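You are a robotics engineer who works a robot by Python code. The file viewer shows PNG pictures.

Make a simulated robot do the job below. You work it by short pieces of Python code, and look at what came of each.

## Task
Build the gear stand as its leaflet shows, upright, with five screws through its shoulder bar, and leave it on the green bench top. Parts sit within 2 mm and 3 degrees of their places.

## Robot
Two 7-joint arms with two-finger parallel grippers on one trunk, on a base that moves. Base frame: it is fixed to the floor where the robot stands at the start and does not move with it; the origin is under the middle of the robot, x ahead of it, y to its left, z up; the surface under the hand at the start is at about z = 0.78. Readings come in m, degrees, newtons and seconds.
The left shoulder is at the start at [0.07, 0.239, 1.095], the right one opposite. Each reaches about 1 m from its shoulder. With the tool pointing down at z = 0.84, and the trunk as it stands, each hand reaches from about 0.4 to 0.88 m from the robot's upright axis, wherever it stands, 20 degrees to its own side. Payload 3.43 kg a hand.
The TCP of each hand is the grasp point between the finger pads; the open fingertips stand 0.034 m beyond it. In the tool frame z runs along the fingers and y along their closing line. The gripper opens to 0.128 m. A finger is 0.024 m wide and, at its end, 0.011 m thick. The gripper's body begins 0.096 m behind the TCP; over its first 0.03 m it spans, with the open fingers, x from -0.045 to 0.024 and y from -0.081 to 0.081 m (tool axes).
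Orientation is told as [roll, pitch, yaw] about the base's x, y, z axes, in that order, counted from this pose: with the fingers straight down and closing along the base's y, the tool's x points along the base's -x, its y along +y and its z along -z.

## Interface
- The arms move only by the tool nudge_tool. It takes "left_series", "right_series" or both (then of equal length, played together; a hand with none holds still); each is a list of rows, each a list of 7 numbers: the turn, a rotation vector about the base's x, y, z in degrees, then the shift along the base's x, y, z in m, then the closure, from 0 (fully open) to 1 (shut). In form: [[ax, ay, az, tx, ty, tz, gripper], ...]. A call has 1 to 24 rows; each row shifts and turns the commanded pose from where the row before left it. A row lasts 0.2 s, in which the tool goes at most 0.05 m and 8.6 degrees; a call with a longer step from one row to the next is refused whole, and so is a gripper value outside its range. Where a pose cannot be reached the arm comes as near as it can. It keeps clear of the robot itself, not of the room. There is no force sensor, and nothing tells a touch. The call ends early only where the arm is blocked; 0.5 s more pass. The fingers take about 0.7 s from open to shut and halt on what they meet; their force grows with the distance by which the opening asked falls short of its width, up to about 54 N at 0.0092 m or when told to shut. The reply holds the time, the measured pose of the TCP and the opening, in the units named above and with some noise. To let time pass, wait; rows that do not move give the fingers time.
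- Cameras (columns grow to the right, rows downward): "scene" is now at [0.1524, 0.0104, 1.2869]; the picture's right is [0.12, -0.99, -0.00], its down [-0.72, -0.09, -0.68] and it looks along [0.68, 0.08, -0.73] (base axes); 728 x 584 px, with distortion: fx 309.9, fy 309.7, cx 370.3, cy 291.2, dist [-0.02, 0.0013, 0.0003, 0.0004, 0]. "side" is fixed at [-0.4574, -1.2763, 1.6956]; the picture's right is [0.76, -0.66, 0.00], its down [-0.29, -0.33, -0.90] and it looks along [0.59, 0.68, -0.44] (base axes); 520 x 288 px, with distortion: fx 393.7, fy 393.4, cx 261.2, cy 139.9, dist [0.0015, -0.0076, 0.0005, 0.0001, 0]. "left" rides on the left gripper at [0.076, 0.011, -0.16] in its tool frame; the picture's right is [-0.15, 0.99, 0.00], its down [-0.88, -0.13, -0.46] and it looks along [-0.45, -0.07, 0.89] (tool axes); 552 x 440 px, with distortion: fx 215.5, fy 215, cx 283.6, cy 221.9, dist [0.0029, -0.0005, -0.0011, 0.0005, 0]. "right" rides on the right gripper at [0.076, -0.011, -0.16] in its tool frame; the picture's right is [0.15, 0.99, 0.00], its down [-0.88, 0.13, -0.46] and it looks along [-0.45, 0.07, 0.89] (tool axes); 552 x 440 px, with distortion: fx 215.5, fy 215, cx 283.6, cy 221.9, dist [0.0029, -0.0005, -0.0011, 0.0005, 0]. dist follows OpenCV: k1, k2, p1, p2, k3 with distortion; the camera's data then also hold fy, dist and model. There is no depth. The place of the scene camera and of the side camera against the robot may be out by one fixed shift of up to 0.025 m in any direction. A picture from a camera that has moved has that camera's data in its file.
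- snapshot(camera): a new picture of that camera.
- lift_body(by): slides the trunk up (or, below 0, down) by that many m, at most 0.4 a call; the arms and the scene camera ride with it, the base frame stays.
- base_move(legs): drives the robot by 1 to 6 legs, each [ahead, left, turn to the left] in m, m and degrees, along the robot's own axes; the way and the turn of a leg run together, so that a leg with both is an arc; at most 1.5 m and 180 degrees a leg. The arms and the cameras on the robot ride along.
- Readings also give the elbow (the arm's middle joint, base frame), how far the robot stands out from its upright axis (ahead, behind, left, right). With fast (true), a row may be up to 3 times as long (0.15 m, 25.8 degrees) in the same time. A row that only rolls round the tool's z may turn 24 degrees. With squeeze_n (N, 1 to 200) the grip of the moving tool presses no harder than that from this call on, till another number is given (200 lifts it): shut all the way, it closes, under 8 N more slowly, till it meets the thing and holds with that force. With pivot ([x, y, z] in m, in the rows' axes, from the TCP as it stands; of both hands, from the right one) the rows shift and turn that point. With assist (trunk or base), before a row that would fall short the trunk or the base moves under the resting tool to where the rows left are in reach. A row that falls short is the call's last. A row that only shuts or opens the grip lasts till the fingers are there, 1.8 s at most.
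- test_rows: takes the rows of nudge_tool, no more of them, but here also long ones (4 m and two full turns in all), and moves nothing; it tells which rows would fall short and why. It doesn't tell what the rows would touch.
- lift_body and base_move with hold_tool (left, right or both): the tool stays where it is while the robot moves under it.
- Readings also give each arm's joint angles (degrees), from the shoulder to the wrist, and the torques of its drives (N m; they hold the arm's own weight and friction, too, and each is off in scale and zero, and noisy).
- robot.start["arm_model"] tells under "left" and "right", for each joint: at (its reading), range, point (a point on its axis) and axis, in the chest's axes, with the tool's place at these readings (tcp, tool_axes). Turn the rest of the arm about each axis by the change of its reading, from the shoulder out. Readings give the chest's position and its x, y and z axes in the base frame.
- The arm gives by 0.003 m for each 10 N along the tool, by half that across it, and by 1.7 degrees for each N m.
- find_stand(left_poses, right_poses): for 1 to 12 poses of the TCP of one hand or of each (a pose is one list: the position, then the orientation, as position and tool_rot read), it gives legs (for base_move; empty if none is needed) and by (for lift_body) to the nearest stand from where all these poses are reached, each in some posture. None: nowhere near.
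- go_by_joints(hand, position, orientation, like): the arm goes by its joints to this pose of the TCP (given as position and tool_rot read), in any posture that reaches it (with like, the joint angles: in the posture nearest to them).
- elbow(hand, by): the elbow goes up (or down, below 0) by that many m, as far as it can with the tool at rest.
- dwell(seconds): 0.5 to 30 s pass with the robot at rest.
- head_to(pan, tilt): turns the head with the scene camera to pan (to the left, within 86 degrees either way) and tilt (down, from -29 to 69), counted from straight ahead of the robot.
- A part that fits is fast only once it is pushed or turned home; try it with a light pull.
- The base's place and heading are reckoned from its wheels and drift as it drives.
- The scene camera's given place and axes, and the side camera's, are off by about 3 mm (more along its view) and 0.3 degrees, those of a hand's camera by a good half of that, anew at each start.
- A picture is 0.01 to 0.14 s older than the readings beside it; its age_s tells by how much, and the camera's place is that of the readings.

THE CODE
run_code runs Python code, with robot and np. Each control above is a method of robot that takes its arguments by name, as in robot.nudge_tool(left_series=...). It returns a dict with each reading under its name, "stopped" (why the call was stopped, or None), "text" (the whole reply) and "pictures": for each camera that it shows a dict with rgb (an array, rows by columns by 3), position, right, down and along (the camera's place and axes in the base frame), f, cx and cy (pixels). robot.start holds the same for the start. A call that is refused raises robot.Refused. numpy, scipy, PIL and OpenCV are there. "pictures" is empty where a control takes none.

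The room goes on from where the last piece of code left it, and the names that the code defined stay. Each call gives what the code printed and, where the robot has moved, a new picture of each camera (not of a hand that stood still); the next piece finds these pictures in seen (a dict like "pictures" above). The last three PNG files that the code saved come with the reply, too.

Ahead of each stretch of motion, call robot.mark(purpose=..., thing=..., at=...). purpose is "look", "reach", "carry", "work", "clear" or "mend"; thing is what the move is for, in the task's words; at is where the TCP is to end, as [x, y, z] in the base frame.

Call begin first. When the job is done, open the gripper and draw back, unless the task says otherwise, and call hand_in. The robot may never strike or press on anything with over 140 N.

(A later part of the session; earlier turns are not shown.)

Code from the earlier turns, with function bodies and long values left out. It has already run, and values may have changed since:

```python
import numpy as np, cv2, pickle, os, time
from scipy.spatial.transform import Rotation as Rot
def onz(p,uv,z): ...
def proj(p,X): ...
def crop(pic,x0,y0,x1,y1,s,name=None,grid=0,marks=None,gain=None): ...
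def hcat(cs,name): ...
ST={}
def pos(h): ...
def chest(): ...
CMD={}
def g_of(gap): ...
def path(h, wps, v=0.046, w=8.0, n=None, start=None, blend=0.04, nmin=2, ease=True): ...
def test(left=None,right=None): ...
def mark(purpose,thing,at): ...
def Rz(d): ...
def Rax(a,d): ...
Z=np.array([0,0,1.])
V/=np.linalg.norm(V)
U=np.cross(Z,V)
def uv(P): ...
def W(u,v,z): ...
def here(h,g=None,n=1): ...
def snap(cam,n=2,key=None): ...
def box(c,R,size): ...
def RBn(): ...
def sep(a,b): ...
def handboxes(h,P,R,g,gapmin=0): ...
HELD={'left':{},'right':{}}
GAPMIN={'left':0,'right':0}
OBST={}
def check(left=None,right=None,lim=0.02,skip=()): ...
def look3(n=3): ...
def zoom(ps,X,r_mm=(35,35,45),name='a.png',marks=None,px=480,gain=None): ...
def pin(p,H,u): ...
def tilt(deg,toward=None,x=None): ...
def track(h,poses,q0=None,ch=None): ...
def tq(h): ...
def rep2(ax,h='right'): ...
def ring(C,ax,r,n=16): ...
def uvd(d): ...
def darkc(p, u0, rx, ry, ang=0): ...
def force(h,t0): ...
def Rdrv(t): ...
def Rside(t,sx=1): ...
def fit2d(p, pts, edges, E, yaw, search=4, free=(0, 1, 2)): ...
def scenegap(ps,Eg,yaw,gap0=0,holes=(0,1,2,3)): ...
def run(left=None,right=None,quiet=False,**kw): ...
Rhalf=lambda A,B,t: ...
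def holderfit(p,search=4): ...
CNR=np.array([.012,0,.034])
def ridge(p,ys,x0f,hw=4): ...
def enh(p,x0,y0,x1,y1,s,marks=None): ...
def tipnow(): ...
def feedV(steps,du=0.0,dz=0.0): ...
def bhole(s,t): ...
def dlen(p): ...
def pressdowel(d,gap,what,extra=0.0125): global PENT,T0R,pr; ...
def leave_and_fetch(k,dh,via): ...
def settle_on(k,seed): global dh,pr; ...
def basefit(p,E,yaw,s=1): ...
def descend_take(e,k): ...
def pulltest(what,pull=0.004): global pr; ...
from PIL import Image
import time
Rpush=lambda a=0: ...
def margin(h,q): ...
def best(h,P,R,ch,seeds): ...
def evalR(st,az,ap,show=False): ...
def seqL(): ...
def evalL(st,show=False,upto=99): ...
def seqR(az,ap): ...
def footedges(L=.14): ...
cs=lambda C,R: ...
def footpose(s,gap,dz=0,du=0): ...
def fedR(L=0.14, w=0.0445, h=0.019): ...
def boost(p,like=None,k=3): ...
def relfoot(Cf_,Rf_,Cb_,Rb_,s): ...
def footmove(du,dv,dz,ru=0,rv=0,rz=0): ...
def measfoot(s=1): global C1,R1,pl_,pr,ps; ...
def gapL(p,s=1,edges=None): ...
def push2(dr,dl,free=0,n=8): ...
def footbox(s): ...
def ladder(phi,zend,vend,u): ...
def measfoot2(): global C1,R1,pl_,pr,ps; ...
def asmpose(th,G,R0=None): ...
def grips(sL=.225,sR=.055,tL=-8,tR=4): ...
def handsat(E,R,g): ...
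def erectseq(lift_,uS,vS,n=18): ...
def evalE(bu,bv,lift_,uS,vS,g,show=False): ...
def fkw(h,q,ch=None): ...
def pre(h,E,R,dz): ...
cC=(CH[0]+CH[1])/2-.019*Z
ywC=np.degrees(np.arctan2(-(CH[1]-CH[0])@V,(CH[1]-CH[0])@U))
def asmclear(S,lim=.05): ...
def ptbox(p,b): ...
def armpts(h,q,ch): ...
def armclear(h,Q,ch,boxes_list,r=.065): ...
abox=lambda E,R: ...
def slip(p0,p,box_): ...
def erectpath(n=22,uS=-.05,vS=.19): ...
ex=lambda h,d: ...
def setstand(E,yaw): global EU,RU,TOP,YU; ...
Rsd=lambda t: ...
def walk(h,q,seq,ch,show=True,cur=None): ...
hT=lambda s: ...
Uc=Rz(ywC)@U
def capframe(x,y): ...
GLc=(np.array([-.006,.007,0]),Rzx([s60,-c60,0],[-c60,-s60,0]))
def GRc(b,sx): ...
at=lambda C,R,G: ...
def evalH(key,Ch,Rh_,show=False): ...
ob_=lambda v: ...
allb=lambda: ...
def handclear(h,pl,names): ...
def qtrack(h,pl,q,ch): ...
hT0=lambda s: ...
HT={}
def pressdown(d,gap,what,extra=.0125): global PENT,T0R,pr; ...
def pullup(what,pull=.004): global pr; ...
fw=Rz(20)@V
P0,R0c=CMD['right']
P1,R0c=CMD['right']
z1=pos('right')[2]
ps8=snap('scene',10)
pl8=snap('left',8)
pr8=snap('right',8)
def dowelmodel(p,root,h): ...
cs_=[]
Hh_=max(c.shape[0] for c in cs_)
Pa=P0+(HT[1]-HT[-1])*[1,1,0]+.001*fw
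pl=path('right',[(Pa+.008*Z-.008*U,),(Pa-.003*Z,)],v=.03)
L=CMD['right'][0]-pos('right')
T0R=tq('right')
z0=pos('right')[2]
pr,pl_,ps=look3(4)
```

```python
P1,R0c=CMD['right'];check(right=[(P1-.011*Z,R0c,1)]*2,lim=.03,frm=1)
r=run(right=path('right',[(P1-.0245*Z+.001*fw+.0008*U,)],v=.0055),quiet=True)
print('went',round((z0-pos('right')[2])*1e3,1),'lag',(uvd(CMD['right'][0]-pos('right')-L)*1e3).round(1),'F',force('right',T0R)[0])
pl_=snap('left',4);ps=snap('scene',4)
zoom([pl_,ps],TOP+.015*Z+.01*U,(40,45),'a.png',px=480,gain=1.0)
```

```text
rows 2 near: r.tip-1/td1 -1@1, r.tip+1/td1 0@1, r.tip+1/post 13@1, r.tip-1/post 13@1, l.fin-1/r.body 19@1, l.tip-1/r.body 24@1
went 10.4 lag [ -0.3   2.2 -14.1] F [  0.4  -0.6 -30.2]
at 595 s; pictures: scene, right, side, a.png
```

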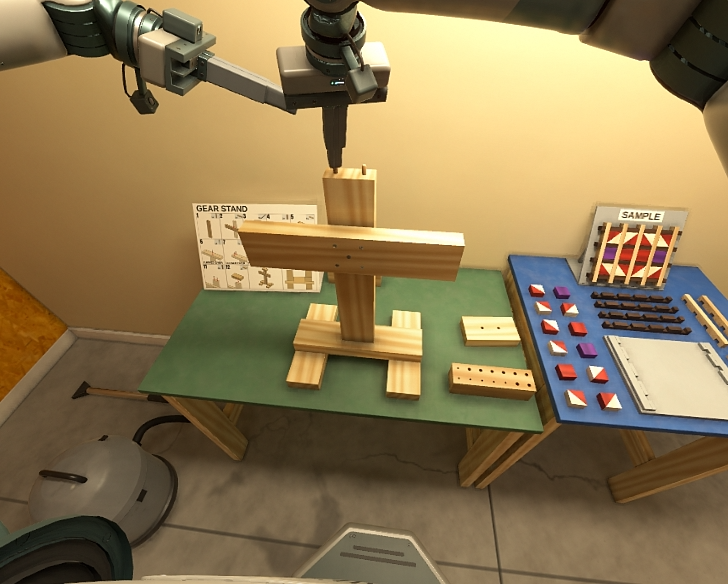

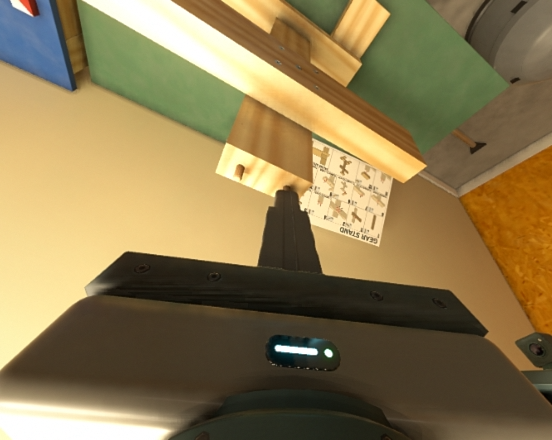

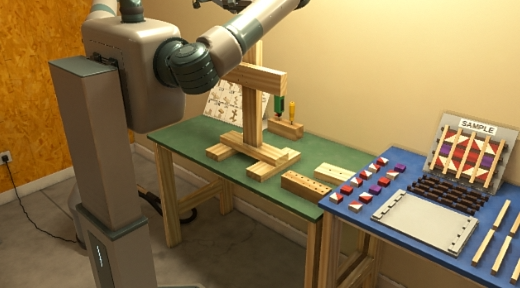

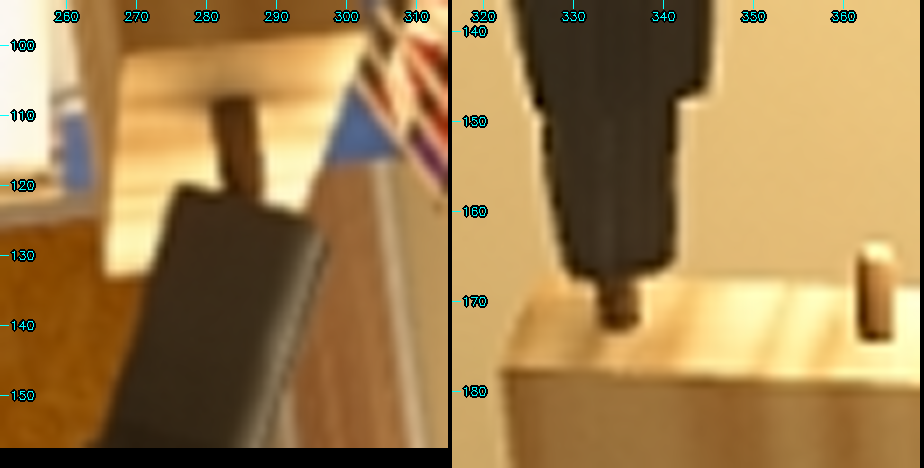

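```python
OBST['td1']=box(hT0(1)+.008*Z,RBn(),[.008,.008,.016]);OBST['td2']=box(hT0(-1)+.008*Z,RBn(),[.008,.008,.016])
ch=chest();qR1=np.array(ST['right_joint angles']);qL1=np.array(ST['left_joint angles']);Us=Rz(YU)@U;Rend=capframe(-Us,Z);Cend=TOP+.019*Z
picks={}
for key in[(1,1,0),(1,1,-20),(-1,1,0),(-1,1,-20),(-1,-1,20),(1,-1,20)]:
    sx,ex_,b=key;Rc0=capframe(ex_*Uc,-Z);P,R=at(cC,Rc0,GRc(b,sx));R_=fkw('right',qR1)[1]
    o=walk('right',qR1,[('v',W(-.3,.2,1.4),Rhalf(R_,R,.3)),('v',W(-.39,.24,1.15),Rhalf(R_,R,.75)),('p+',P+.1*Z,R),('p',P,R)],ch,show=False)
    print(key,round(o[1],4),round(o[2]),round(o[3]),o[0].round(0));picks[key]=(o,Rc0,P,R)
STN=['post','shoulder','td1','td2']
def poseclear(h,P,R,g_):
    return min(sep(b,ob_(OBST[k_])) for n,b in handboxes(h,P,R,g_).items() for k_ in STN[:2])
def evalH2(key,Ch,Rh_,show=False):
    o0,Rc0,P,R=picks[key];GR=GRc(key[2],key[0]);q=o0[0]
    Pr,Rr_=at(Ch,Rh_,GR);Pl,Rl=at(Ch,Rh_,GLc)
    cl=min(poseclear('left',Pl,Rl,.15),poseclear('left',Pl-.07*Rl[:,2],Rl,.15),poseclear('right',Pr,Rr_,.15))
    if cl<.05: return None
    b=walk('left',qL1,[('pre',Pl-.07*Rl[:,2],Rl),('h',Pl,Rl),('hov',)+at(Cend+.05*Z,Rend,GLc),('end',)+at(Cend,Rend,GLc)],ch,show)
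    if b[1]>.001 or b[2]<5: return None
    a=walk('right',q,[('up',P+.12*Z,R),('v',W(-.40,.22,1.25),Rhalf(R,Rr_,.5)),('h',Pr,Rr_),('back',Pr-.07*Rr_[:,2],Rr_)],ch,show)
    if a[1]>.001: return None
    Rt_=Rz(30)@tilt(30)
    c=walk('right',a[0],[('press',Cend+.019*Z-.025*U-Rt_@CNR,Rt_)],ch,show)
    if c[1]>.001: return None
    return min(a[2],b[2],c[2]),a[3]+c[3],b[3],cl*1e3,a,b,c
res=[];rs=np.random.RandomState(5);t0=time.time();keys=[k_ for k_ in picks if picks[k_][0][1]<.001]
while time.time()-t0<45:
    key=keys[rs.randint(len(keys))]
    Rh_=Rz(-rs.uniform(-10,40))@Rax(V,rs.uniform(-40,40))@Rax(U,rs.uniform(-25,50))@capframe(Z,U);Ch=W(rs.uniform(-.25,0),rs.uniform(.03,.22),rs.uniform(1.42,1.58))
    o=evalH2(key,Ch,Rh_)
    if o: res.append((o[1]+o[2]-4*min(o[0],20),key,Ch,Rh_,o))
res.sort(key=lambda x:x[0]);print(len(res))
for x in res[:10]: print(round(x[0]),x[1],uv(x[2]).round(2),'x',uvd(x[3][:,0]).round(2),'y',uvd(x[3][:,1]).round(2),np.round(x[4][:4]))
```

```text
(1, 1, 0) 0.0002 26 115 [  64.   12. -100.   29.   90.  -61.  104.]
(1, 1, -20) 0.0002 23 127 [  64.    4. -108.   25.   75.  -67.  118.]
(-1, 1, 0) 0.0002 27 145 [ 64.  12. -98.  29.  89. -61. -76.]
(-1, 1, -20) 0.0002 23 139 [  65.    3. -109.   25.   77.  -67.  -62.]
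(-1, -1, 20) 0.0001 17 133 [  64.   10. -106.   19.   78.  -63.  106.]
(1, -1, 20) 0.0001 17 149 [  64.   10. -107.   19.   79.  -62.  -74.]
108
245 (1, 1, 0) [-0.1   0.22  1.56] x [-0.38 -0.34  0.86] y [0.88 0.16 0.46] [ 13. 195. 102.  88.]
247 (-1, 1, -20) [-0.01  0.05  1.45] x [0.13 0.36 0.92] y [ 0.97  0.15 -0.19] [ 19. 146. 175.  58.]
248 (-1, 1, -20) [-0.19  0.07  1.42] x [0.18 0.56 0.8 ] y [ 0.85  0.31 -0.41] [ 26. 135. 193.  52.]
252 (-1, 1, -20) [-0.17  0.1   1.55] x [-0.23  0.47  0.85] y [0.91 0.42 0.02] [ 22. 152. 180.  51.]
252 (1, 1, -20) [-0.06  0.18  1.5 ] x [-0.63  0.21  0.74] y [0.77 0.26 0.58] [ 18. 232.  91.  53.]
255 (-1, 1, 0) [-0.23  0.19  1.57] x [ 0.37 -0.19  0.91] y [ 0.9   0.3  -0.31] [ 18. 151. 176.  51.]
259 (-1, 1, -20) [-0.02  0.04  1.57] x [0.3  0.37 0.88] y [ 0.8   0.4  -0.45] [ 17. 137. 191.  68.]
260 (-1, 1, -20) [-0.15  0.04  1.49] x [0.14 0.18 0.97] y [ 0.98  0.08 -0.15] [ 24. 154. 186.  56.]
279 (-1, 1, -20) [-0.19  0.07  1.49] x [0.11 0.51 0.85] y [ 0.95  0.2  -0.24] [ 20. 144. 214.  71.]
279 (-1, 1, -20) [-0.23  0.07  1.44] x [0.18 0.61 0.77] y [ 0.88  0.24 -0.4 ] [ 22. 138. 221.  66.]
at 595 s; pictures: none, as the robot has not moved
```

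```python
best_=res[0];rs=np.random.RandomState(6);t0=time.time()
cost=lambda o,Ch:o[1]+o[2]-4*min(o[0],20)+300*max(0,Ch[2]-1.5)
bc=cost(best_[4],best_[2])
while time.time()-t0<35:
    Rh_=Rot.from_rotvec(rs.normal(0,.08,3)).as_matrix()@best_[3];Ch=best_[2]+rs.normal(0,.02,3)
    o=evalH2((1,1,0),Ch,Rh_)
    if o and o[3]>60 and cost(o,Ch)<bc: bc=cost(o,Ch);best_=(bc,(1,1,0),Ch,Rh_,o)
x=best_;print(round(x[0]),x[1],uv(x[2]).round(3),'x',uvd(x[3][:,0]).round(2),'y',uvd(x[3][:,1]).round(2),np.round(x[4][:4]))
evalH2(x[1],x[2],x[3],True);CHd,RHd=x[2],x[3]
```

```text
220 (1, 1, 0) [-0.003  0.255  1.501] x [-0.19 -0.18  0.97] y [0.97 0.1  0.21] [ 21. 180. 119.  69.]
  pre [ 75  31 -78  49  35  93  72] 0.2 [[0.28, -0.01, 1.31], [0.2, 0.32, 1.27]]
  h [ 78  32 -78  60  36  83  69] 0.0 [[0.29, -0.01, 1.33], [0.16, 0.3, 1.32]]
  hov [ 120   43 -118   90  -12   52  107] 0.1 [[0.36, -0.08, 1.56], [0.16, 0.19, 1.53]]
  end [ 115   44 -118   92  -13   49  104] 0.0 [[0.36, -0.08, 1.53], [0.16, 0.19, 1.48]]
  up [  75   23 -102   55   89  -68  119] 0.2 [[-0.53, 0.0, 1.3], [-0.39, 0.28, 1.17]]
  v [ 80  52 -75  82 127 -69 108] 0.0 [[-0.71, -0.11, 1.37], [-0.58, 0.2, 1.4]]
  h [ 81  17 -57  80 141 -31 115] 0.1 [[-0.49, 0.02, 1.36], [-0.26, 0.22, 1.5]]
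  back [ 77  24 -54  85 143 -35 114] 0.0 [[-0.55, 0.0, 1.34], [-0.33, 0.21, 1.49]]
  press [108  13 -81  94  85 -83  52] 0.0 [[-0.46, 0.01, 1.54], [-0.14, 0.08, 1.62]]
at 595 s; pictures: none, as the robot has not moved
```

```python
o,Rc0,Pk,Rk=picks[1,1,0];P1,R_=CMD['right'];gC=g_of(.11)
rise=[(P1+dz*Z,R_,1) for dz in(.008,.02,.034)]
wr=[(P1+.045*Z-.05*U,R_,1),(W(-.3,.2,1.41),Rhalf(R_,Rk,.3),.6),(W(-.40,.25,1.2),Rhalf(R_,Rk,.8),gC),(Pk+.09*Z,Rk,gC)]
pR=rise+path('right',wr,start=rise[-1],blend=.04)
check(right=pR,frm=3,lim=.07);dn=path('right',[(Pk,Rk)],start=pR[-1]);test(right=pR+dn);QR=track('right',pR+dn);armclear('right',QR,chest(),[allb()]*len(QR));check(right=dn,lim=.04)
```

```text
rows 25 near: r.tip-1/td1 19@3, r.tip+1/td1 20@3, r.tip-1/td2 23@4, r.tip+1/td2 23@4, l.tip-1/r.fin+1 32@3, l.tip+1/r.fin+1 34@3, r.tip+1/post 35@3, r.tip-1/post 35@3, l.fin-1/r.body 37@3, l.tip-1/r.body 39@3, r.cam/shoulder 41@21, l.tip+1/r.body 43@3, l.fin+1/r.body 43@3, l.tip-1/r.fin-1 49@3, l.tip+1/r.fin-1 49@3, l.tip-1/r.tip+1 49@3, l.tip+1/r.tip+1 49@3, l.tip-1/r.aux 54@3, r.fin-1/td2 55@3, r.tip+1/cap 56@24, r.tip-1/cap 56@24, r.fin+1/td2 58@3, l.tip+1/r.aux 58@3, r.fin+1/td1 58@3, r.fin-1/td1 58@3, l.tip-1/r.tip-1 59@3, l.tip+1/r.tip-1 59@3, l.fin+1/r.fin+1 69@3, l.fin-1/r.fin+1 69@3
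every row is in reach
right max err 0.0002 at 0 end [  64.   12. -101.   29.   91.  -60.  104.] min [  64.    3. -103.   29.   88.  -90.   62.] max [114.  35. -88.  95.  95. -60. 119.] step 11.0
right [('shoulder', 92, 20)]
rows 3 near: r.cam/shoulder -43@0, r.body/post -19@0, r.wrist/shoulder -18@0, r.body/td2 3@0, r.tip+1/bench 5@2, r.tip-1/bench 5@2, r.body/shoulder 8@0, r.fin-1/shoulder 9@0, r.tip+1/cap 11@1, r.fin+1/cap 11@2, r.tip-1/cap 11@1, r.fin-1/cap 11@2, r.wrist/post 11@0, r.fin+1/post 12@0, r.tip+1/post 18@0, r.tip-1/shoulder 22@0, r.fin+1/shoulder 23@0, r.wrist/td2 24@0, r.tip+1/shoulder 33@0, r.fin+1/td2 37@0, r.aux/post 39@0, r.cam/post 39@0
at 595 s; pictures: scene, side
```

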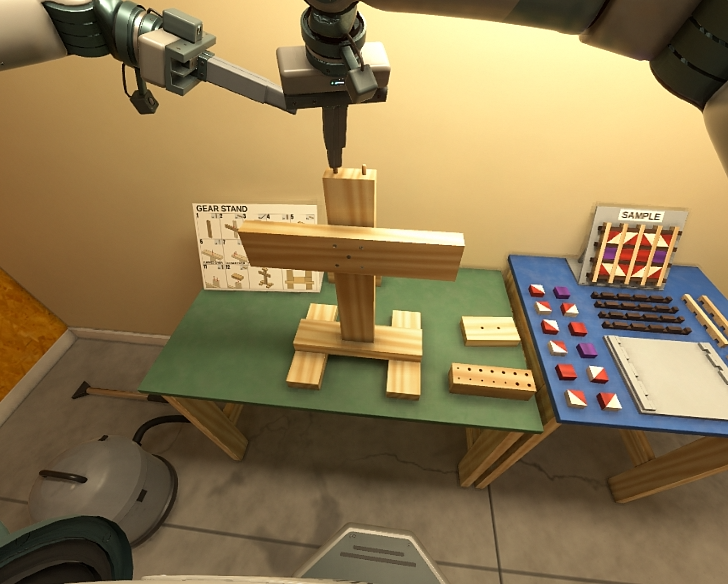

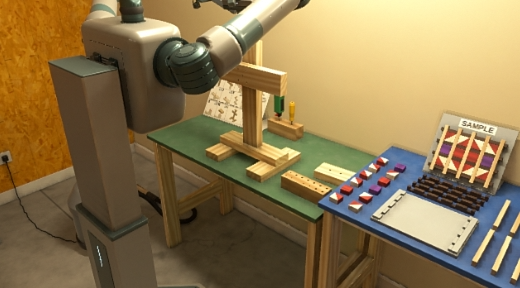

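```python
wr=[(P1+.045*Z-.05*U,R_,1),(W(-.31,.22,1.41),Rhalf(R_,Rk,.35),.6),(W(-.415,.275,1.2),Rhalf(R_,Rk,.9),gC),(Pk+.09*Z,Rk,gC)]
pR=rise+path('right',wr,start=rise[-1],blend=.04)
check(right=pR,frm=6,lim=.08);test(right=pR)
mark('reach','cap',Pk)
r=run(right=pR,quiet=True);print(r['stopped'],ST['right_joint angles']);rep2(Z)
pr,pl_,ps=look3(6)
capc=lambda C,R:np.array([C+R@[x*.08,y*.019,z*.0445] for x in(-1,1) for y in(-1,1) for z in(-1,1)]+[C+R@[s_*.025,-.019,0] for s_ in(1,-1)])
crop(pr,180,90,400,280,4,'a.png',grid=20,marks=proj(pr,capc(cC,Rc0)),gain=1.2)
zoom([pl_,ps],TOP+.008*Z,(35,45),'b.png',px=480,gain=1.0)
```

```text
rows 26 near: r.tip+1/td2 43@6, r.tip+1/post 44@6, r.cam/shoulder 54@20, r.tip+1/cap 56@25, r.tip-1/cap 56@25, r.tip-1/post 57@6, r.tip-1/td2 65@6, r.fin+1/td2 66@6, r.tip-1/holder 73@23, r.fin-1/holder 73@25
every row is in reach
None [73.8, 22.1, -103.1, 53.8, 88.7, -65.4, 118.3]
t 601.4 tcp [-0.3874  0.2811  0.9032] lag uvz [ 1.4 -2.2  1.8] gap 0.1092 rot [ 0.1 -0.2  0. ] other [0.049  0.1654 1.4621] tq [31.16 -0.95  6.93 -0.63 -0.03  0.01  0.02]
at 601 s; pictures: scene, right, side, a.png, b.png
```

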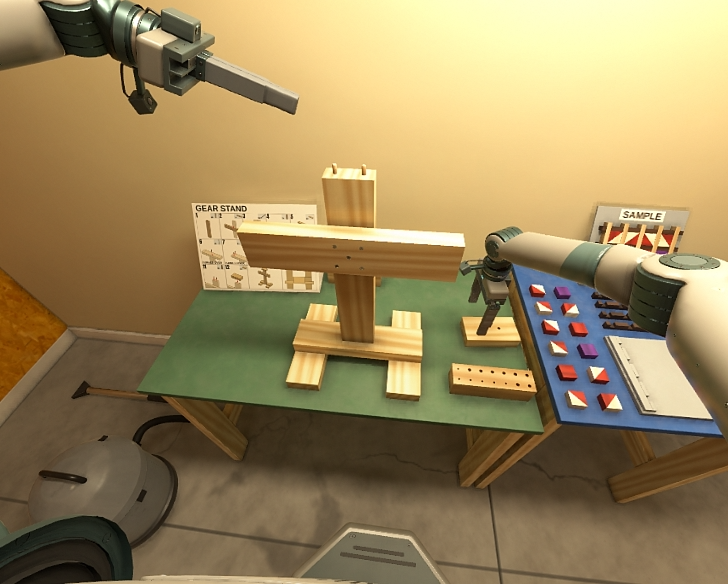

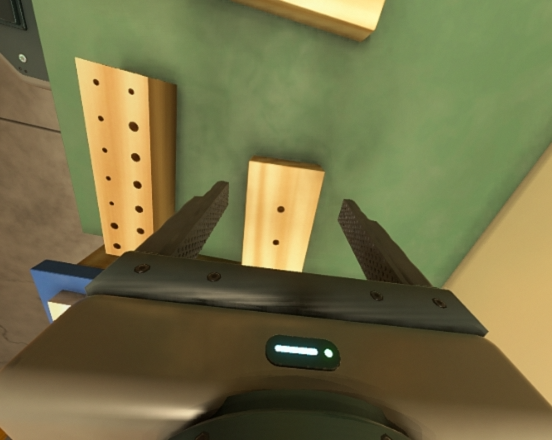

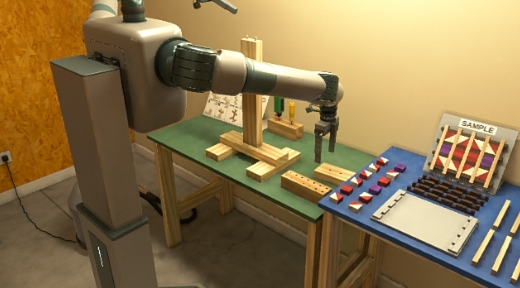

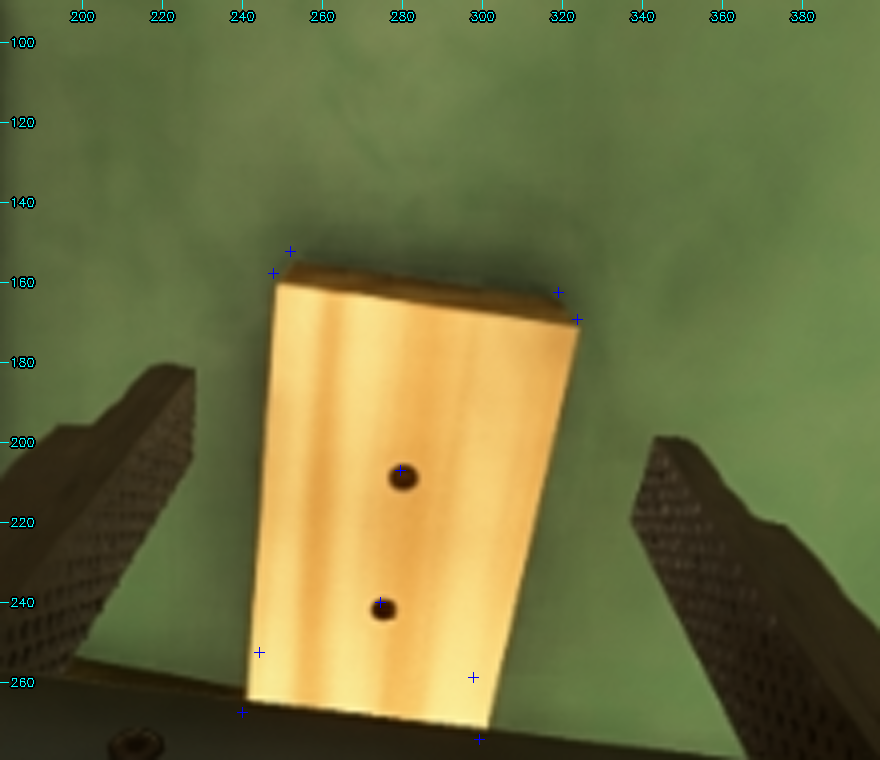

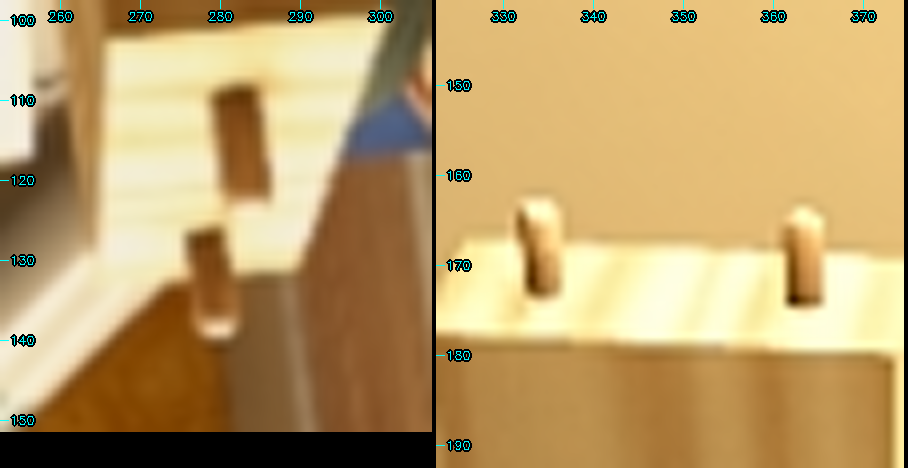

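```python
import inspect
names=['snap','look3','crop','hcat','zoom','enh','boost','proj','onz','tri','pin','rel','entry','midline','darkc','fitpose','fit2d','toolpose','pos','rot','path','both','both2','padto','run','test','check','here','g_of','mark','rep2','tq','force','lift','drive','tilt','Rz','Rax','Rzx','Rhalf','track','ik','walk','qtrack','fkw','margin','armclear','handclear','attach','box','capframe','capc','GRc','at','evalH2','allb','W','uv','uvd']
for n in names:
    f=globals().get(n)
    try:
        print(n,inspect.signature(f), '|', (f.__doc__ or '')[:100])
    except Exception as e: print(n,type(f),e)
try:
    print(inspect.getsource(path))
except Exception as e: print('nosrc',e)
print(CMD); print(HELD,GAPMIN)
print(OBST.keys())
print('GLc',GLc); print('GRc',GRc(0,1)); print(CHd,RHd,Rend,Cend,Pk,Rk,gC)
```

```text
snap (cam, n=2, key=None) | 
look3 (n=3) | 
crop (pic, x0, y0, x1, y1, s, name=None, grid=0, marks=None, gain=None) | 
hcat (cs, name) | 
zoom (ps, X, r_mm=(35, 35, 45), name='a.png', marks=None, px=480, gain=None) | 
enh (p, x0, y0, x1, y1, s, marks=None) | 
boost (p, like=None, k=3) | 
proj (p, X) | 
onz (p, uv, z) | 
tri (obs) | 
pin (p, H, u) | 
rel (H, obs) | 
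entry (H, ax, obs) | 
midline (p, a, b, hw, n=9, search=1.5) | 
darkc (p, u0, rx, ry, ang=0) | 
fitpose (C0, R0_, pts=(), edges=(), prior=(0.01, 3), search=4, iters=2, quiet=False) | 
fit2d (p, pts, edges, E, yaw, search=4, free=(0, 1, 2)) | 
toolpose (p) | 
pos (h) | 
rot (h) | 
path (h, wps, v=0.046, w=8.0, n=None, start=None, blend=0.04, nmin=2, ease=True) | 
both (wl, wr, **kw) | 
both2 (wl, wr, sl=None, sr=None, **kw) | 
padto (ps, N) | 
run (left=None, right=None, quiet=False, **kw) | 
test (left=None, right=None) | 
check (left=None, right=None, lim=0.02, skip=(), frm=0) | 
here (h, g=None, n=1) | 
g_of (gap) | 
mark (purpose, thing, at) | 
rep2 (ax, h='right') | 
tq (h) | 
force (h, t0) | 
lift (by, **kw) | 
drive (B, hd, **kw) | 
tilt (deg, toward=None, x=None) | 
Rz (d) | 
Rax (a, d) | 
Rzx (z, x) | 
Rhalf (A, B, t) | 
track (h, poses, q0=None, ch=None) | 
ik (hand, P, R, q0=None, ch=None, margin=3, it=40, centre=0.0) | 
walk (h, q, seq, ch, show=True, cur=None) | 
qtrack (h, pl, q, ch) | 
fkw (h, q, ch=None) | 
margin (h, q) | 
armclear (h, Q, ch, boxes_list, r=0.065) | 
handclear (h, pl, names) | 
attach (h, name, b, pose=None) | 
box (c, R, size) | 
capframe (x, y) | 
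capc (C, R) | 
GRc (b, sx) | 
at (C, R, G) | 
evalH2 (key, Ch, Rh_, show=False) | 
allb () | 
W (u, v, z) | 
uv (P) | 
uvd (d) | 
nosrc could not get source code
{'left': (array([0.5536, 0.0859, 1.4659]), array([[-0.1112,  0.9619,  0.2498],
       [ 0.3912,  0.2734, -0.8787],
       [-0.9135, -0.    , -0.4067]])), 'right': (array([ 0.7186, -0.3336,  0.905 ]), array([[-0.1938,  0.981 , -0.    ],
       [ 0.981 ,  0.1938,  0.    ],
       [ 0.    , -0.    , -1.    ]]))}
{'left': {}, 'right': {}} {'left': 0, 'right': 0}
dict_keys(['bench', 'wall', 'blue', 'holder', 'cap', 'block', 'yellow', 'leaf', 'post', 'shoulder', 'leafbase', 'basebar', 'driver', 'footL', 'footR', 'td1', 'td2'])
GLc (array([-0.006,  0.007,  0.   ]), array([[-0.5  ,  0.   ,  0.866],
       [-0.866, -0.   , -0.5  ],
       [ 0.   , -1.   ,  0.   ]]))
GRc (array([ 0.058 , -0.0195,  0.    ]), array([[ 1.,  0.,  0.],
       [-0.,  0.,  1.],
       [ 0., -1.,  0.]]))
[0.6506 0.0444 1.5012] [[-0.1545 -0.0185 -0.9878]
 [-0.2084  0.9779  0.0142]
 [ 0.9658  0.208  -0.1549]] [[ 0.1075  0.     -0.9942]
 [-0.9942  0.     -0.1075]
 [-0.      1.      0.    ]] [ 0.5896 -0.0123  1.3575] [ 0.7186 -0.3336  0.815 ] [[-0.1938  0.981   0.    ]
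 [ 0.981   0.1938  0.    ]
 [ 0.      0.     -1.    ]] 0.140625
at 601 s; pictures: none, as the robot has not moved
```

```python
import dis
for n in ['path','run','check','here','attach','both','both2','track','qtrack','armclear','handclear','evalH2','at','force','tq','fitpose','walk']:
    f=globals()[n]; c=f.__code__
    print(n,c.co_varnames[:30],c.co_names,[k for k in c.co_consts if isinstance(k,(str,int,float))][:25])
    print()
print(here('right'))
pl=path('right',[(Pk,Rk,gC)])
print(len(pl),pl[0],pl[-1])
print(ST.keys())
pr,pl_,ps=look3(2)
from PIL import Image
hcat([crop(pr,0,0,552,440,1),crop(pl_,0,0,552,440,1)],'a.png')
Image.fromarray(ps['rgb'].astype(np.uint8)).save('b.png')
```

```text
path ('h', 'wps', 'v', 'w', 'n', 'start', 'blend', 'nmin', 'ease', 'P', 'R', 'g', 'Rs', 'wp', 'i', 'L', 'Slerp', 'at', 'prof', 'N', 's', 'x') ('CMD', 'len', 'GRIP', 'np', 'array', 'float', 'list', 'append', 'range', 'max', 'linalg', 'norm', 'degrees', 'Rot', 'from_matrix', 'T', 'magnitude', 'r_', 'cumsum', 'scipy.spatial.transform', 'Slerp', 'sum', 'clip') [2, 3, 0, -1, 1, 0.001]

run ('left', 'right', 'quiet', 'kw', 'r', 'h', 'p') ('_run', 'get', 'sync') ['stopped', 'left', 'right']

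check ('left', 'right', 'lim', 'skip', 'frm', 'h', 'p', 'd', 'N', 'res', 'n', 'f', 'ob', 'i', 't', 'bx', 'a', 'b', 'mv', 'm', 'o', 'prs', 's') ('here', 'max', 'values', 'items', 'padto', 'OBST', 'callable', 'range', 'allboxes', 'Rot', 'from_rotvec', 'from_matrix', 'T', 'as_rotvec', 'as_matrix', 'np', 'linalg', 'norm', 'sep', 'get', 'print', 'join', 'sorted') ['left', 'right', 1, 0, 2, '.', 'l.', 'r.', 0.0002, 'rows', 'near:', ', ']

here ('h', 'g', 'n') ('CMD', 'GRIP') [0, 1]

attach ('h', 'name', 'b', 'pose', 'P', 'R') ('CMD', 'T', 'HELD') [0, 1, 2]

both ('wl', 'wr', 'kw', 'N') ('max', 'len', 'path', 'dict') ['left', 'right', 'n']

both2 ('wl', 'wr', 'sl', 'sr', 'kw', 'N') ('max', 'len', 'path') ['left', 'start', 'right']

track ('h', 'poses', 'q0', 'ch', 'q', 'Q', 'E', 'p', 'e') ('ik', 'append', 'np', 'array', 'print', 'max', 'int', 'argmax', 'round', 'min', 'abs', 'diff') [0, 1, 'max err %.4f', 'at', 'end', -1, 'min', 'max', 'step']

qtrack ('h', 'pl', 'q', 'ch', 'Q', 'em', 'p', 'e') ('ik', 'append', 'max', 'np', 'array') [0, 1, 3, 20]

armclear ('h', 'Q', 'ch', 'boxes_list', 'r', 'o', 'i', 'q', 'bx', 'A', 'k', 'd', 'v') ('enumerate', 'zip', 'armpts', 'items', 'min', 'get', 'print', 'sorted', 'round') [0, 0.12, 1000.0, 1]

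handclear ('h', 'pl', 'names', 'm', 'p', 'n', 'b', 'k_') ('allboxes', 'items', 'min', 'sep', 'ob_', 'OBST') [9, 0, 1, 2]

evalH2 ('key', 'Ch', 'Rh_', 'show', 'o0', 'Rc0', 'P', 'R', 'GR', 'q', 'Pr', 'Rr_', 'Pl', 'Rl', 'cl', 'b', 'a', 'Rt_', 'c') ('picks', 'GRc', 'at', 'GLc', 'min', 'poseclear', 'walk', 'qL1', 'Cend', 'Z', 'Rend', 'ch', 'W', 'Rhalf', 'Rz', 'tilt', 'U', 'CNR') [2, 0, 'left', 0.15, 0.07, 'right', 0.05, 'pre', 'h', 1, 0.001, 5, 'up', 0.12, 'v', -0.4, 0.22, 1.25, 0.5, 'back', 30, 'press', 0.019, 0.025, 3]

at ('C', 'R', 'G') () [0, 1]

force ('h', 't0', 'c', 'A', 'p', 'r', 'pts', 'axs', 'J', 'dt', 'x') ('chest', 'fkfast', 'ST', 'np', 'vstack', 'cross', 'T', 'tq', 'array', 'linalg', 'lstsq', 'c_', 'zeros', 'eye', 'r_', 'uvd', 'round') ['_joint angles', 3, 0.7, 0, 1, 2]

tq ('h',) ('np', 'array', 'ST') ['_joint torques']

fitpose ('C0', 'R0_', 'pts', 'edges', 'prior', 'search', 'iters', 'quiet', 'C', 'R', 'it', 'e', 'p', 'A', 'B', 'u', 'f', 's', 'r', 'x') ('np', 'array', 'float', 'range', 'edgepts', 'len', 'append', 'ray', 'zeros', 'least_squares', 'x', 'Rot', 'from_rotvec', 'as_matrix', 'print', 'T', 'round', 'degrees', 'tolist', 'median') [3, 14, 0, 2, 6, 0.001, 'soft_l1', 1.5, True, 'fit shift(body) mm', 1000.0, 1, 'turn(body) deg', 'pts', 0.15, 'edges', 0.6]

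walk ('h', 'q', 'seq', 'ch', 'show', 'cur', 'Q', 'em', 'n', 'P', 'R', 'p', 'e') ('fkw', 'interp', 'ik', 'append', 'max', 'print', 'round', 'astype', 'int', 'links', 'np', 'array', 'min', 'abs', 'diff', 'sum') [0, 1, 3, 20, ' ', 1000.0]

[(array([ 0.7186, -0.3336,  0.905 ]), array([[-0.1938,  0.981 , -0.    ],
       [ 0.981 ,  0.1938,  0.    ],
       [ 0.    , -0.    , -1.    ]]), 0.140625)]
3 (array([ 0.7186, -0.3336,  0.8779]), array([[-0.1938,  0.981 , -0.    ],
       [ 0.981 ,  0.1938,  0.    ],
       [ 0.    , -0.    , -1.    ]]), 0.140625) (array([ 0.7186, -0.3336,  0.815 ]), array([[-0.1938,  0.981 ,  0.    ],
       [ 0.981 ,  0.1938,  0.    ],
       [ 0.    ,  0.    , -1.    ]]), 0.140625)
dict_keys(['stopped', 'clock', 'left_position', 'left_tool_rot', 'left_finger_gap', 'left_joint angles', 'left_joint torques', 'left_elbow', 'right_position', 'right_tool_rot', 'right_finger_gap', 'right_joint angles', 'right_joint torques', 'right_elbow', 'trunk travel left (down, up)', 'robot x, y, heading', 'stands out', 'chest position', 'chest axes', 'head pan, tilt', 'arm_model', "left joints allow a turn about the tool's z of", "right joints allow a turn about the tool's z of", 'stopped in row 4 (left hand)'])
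at 601 s; pictures: a.png, b.png
```

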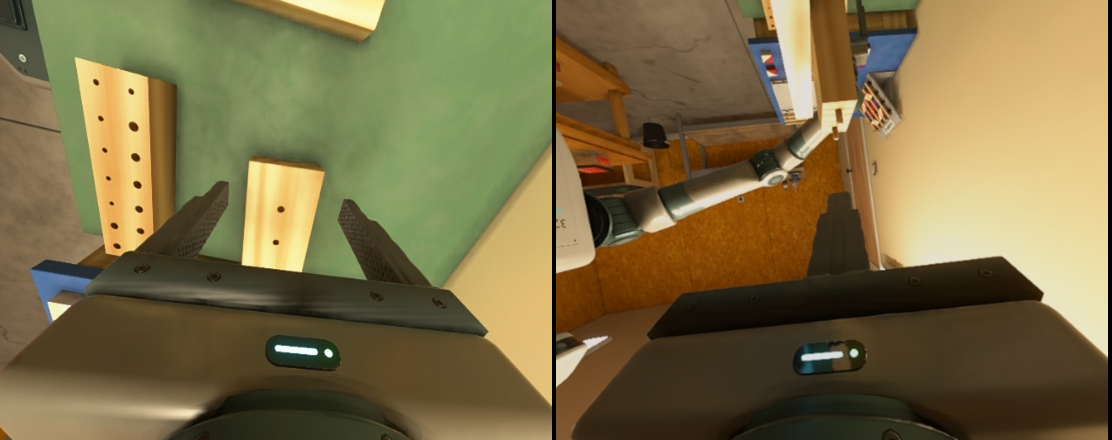

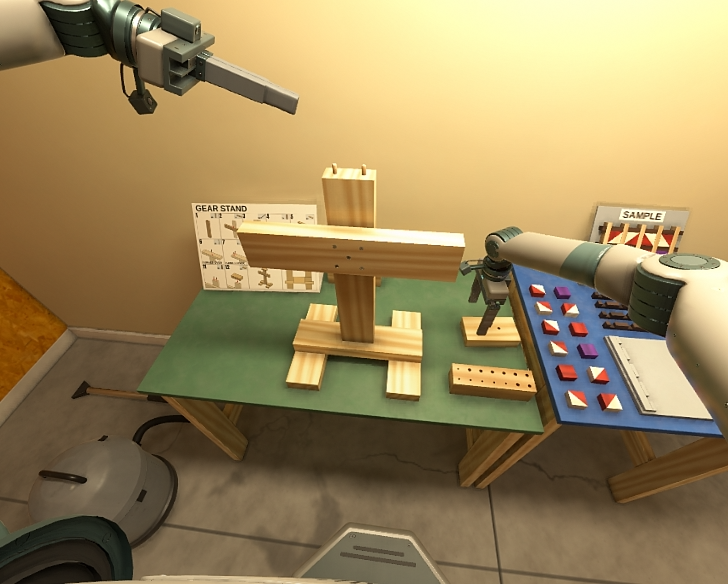

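```python
print(cC,ywC,Rc0,Uc, OBST['cap'])
c=capc(W(*cC) if cC[2]<0.8 and cC[0]<0 else cC,Rc0)
print(np.array(c).shape if not isinstance(c,tuple) else [np.array(x).shape for x in c])
print(c)
print(uv(Pk))
```

```text
[ 0.7299 -0.3905  0.7955] 4.503678368374618 [[-0.1938 -0.     -0.981 ]
 [ 0.981  -0.     -0.1938]
 [ 0.     -1.      0.    ]] [-0.1938  0.981   0.    ] (array([ 0.7299, -0.3905,  0.7955]), array([[ 0.1938,  0.981 ,  0.    ],
       [-0.981 ,  0.1938,  0.    ],
       [ 0.    ,  0.    ,  1.    ]]), array([0.08  , 0.0445, 0.019 ]))
(10, 3)
[[ 0.789  -0.4604  0.8145]
 [ 0.7017 -0.4776  0.8145]
 [ 0.789  -0.4604  0.7765]
 [ 0.7017 -0.4776  0.7765]
 [ 0.758  -0.3034  0.8145]
 [ 0.6707 -0.3207  0.8145]
 [ 0.758  -0.3034  0.7765]
 [ 0.6707 -0.3207  0.7765]
 [ 0.725  -0.366   0.8145]
 [ 0.7347 -0.4151  0.8145]]
[-0.386   0.2789  0.815 ]
at 601 s; pictures: none, as the robot has not moved
```

```python
c=capc(cC,Rc0)
print([np.round(proj(pr,x),1) for x in c])
h1=darkc(pr,(280.2,208.7),4,4); h2=darkc(pr,(275.3,241.8),4,4)
print(h1,h2)
X1=onz(pr,h1[:2] if len(h1)>2 else h1,0.8145); X2=onz(pr,h2[:2] if len(h2)>2 else h2,0.8145)
print(Rc0.T@(X1-cC),Rc0.T@(X2-cC))
im=crop(pr,220,140,350,280,6,marks=[proj(pr,x) for x in c]); hcat([im],'a.png')
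```

```text
[array([299.3, 274.3]), array([240.1, 267.5]), array([297.8, 259. ]), array([244.3, 252.6]), array([323.9, 169.4]), array([247.9, 158. ]), array([319.2, 162.5]), array([252.1, 152.3]), array([279.7, 207. ]), array([274.7, 240. ])]
[280.3988 208.9412] [275.4862 241.9755]
[ 0.0225 -0.019  -0.0012] [-0.028  -0.019  -0.0015]
at 601 s; pictures: a.png
```

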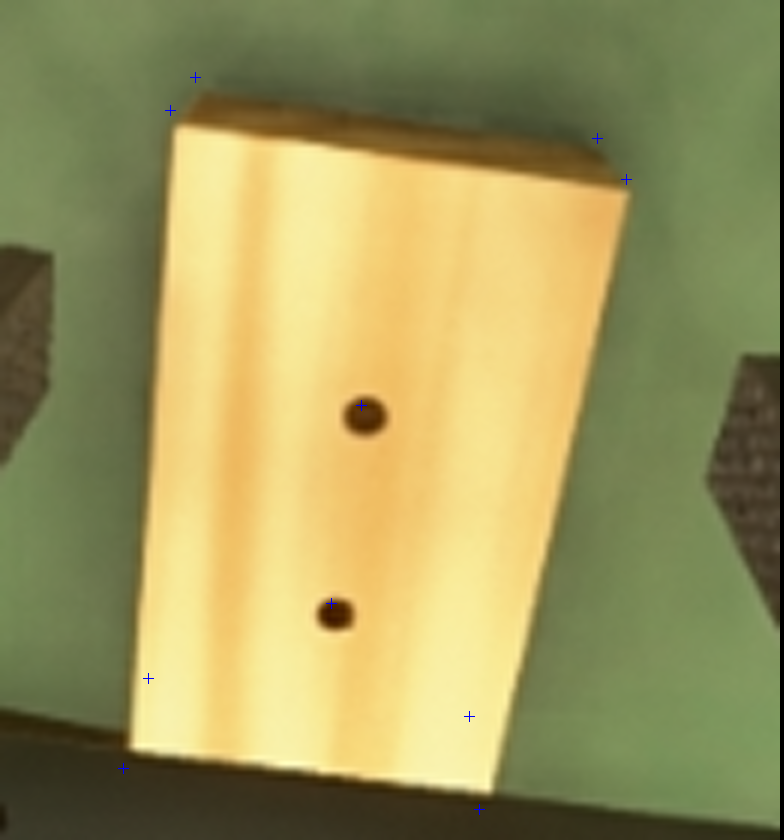

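```python
cC=cC+Rc0@np.array([-0.0027,0,-0.0013])
Pk,Rk=at(cC,Rc0,GRc(0,1))
print(Pk,Rk)
OBST['cap']=(cC,)+OBST['cap'][1:]
pl=path('right',[(Pk,Rk,gC)])
pl=pl+[(Pk,Rk,1.0)]
check(right=pl[:-1])
t=test(right=pl); print(t)
```

```text
[ 0.7204 -0.336   0.815 ] [[-0.1938  0.981   0.    ]
 [ 0.981   0.1938  0.    ]
 [ 0.      0.     -1.    ]]
rows 3 near: r.tip+1/bench 5@2, r.tip-1/bench 5@2, r.tip+1/cap 10@1, r.fin+1/cap 11@2, r.tip-1/cap 11@2, r.fin-1/cap 11@2
every row is in reach
{'stopped': None, 'text': 'every row is in reach', 'every row is in reach': '', 'pictures': {}}
at 601 s; pictures: scene, side
```

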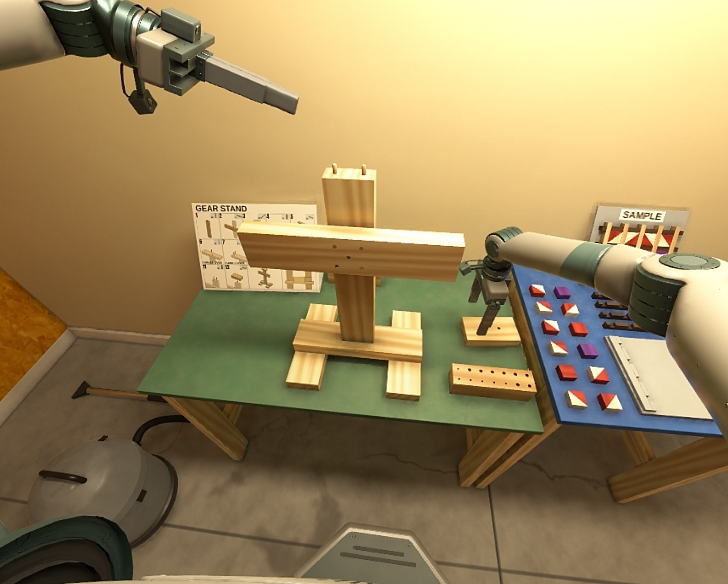

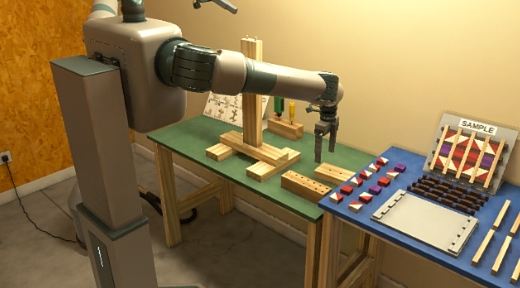

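```python
mark('reach','cap',Pk)
r=run(right=pl)
print(ST['right_finger_gap'],pos('right')-Pk)
pr=snap('right',2)
hcat([crop(pr,0,0,552,440,2)],'a.png')
```

```text
left [0.555  0.0851 1.4623] [0.2, -66.2, -74.2] gap 0.0 err mm [ 1.4 -0.8 -3.6] deg [-0.2 -0.1  0.1] q [123.2, 58.8, -112.9, 97.6, -17.9, 50.8, 116.6]
right [ 0.7221 -0.3381  0.8134] [0.0, 0.3, -78.9] gap 0.0898 err mm [ 1.7 -2.1 -1.6] deg [ 0.3  0.1 -0.1] q [64.5, 13.6, -99.3, 32.7, 89.0, -60.7, 106.1]
t 603.5 chest [-0.033, -0.1825, 1.4031] base [-0.0361, -0.1864, 5.9]
0.0898 [ 0.0017 -0.0021 -0.0016]
at 603 s; pictures: scene, right, side, a.png
```

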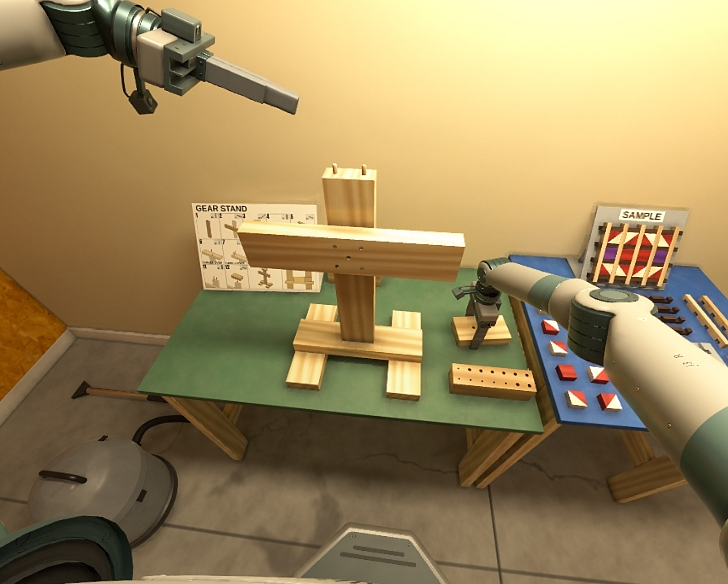

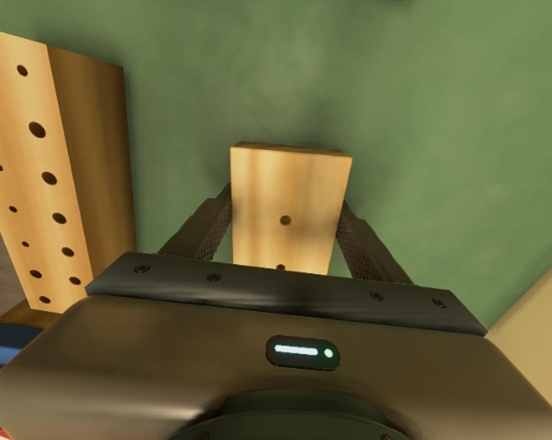

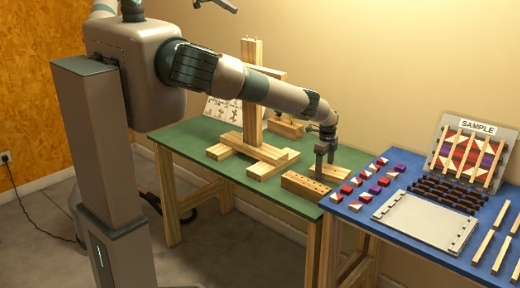

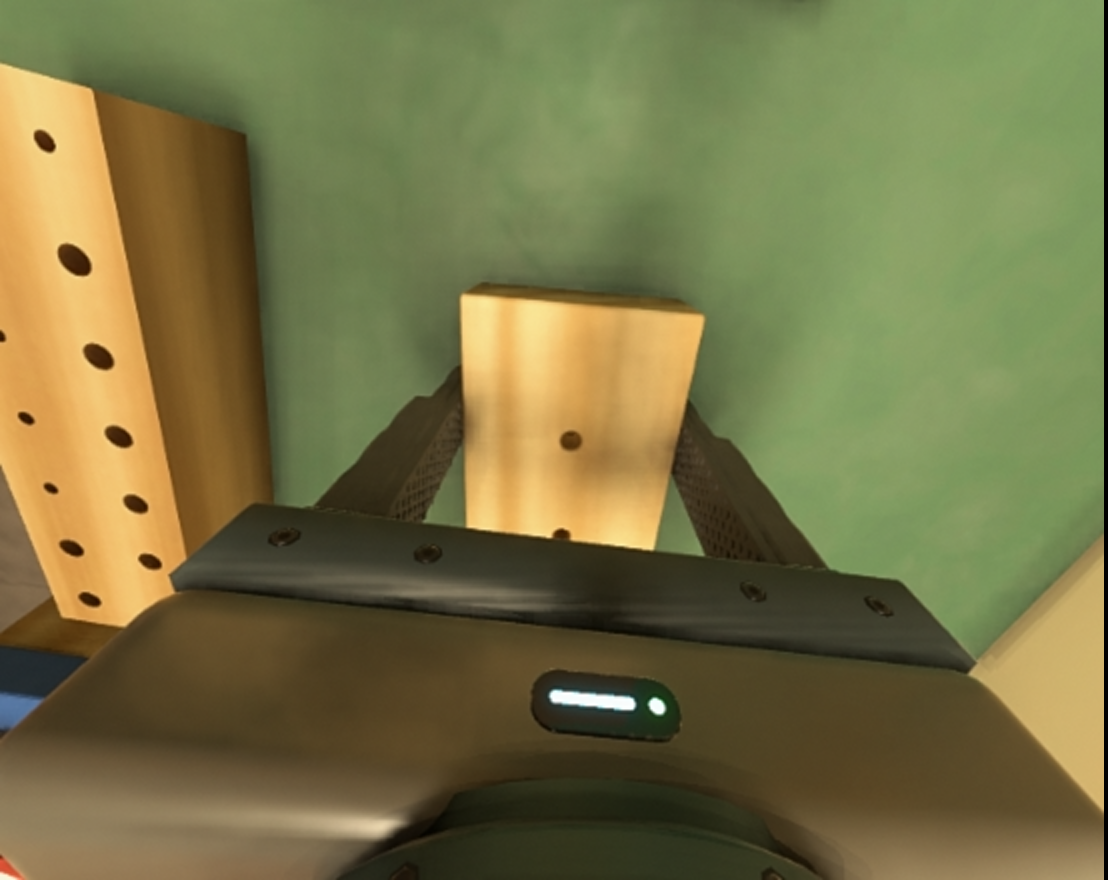

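```python
pr,pl_,ps=look3(2)
c=capc(cC,Rc0)
print([np.round(proj(pr,x),1) for x in c])
a=crop(pr,200,120,380,290,5,marks=[proj(pr,x) for x in c]); b=crop(ps,430,270,550,390,7,marks=[proj(ps,x) for x in c]); hcat([a,b],'a.png')
print(pos('right')-Pk, pr['position'])
```

```text
[array([305.5, 328.1]), array([226.3, 320.2]), array([302.8, 301.8]), array([233.5, 294.4]), array([343.9, 196.3]), array([231.7, 180.4]), array([334. , 182.4]), array([240.5, 168.8]), array([279.2, 246.5]), array([272.4, 287.8])]
[ 0.0017 -0.0021 -0.0016] [ 0.6946 -0.2655  0.977 ]
at 603 s; pictures: a.png
```

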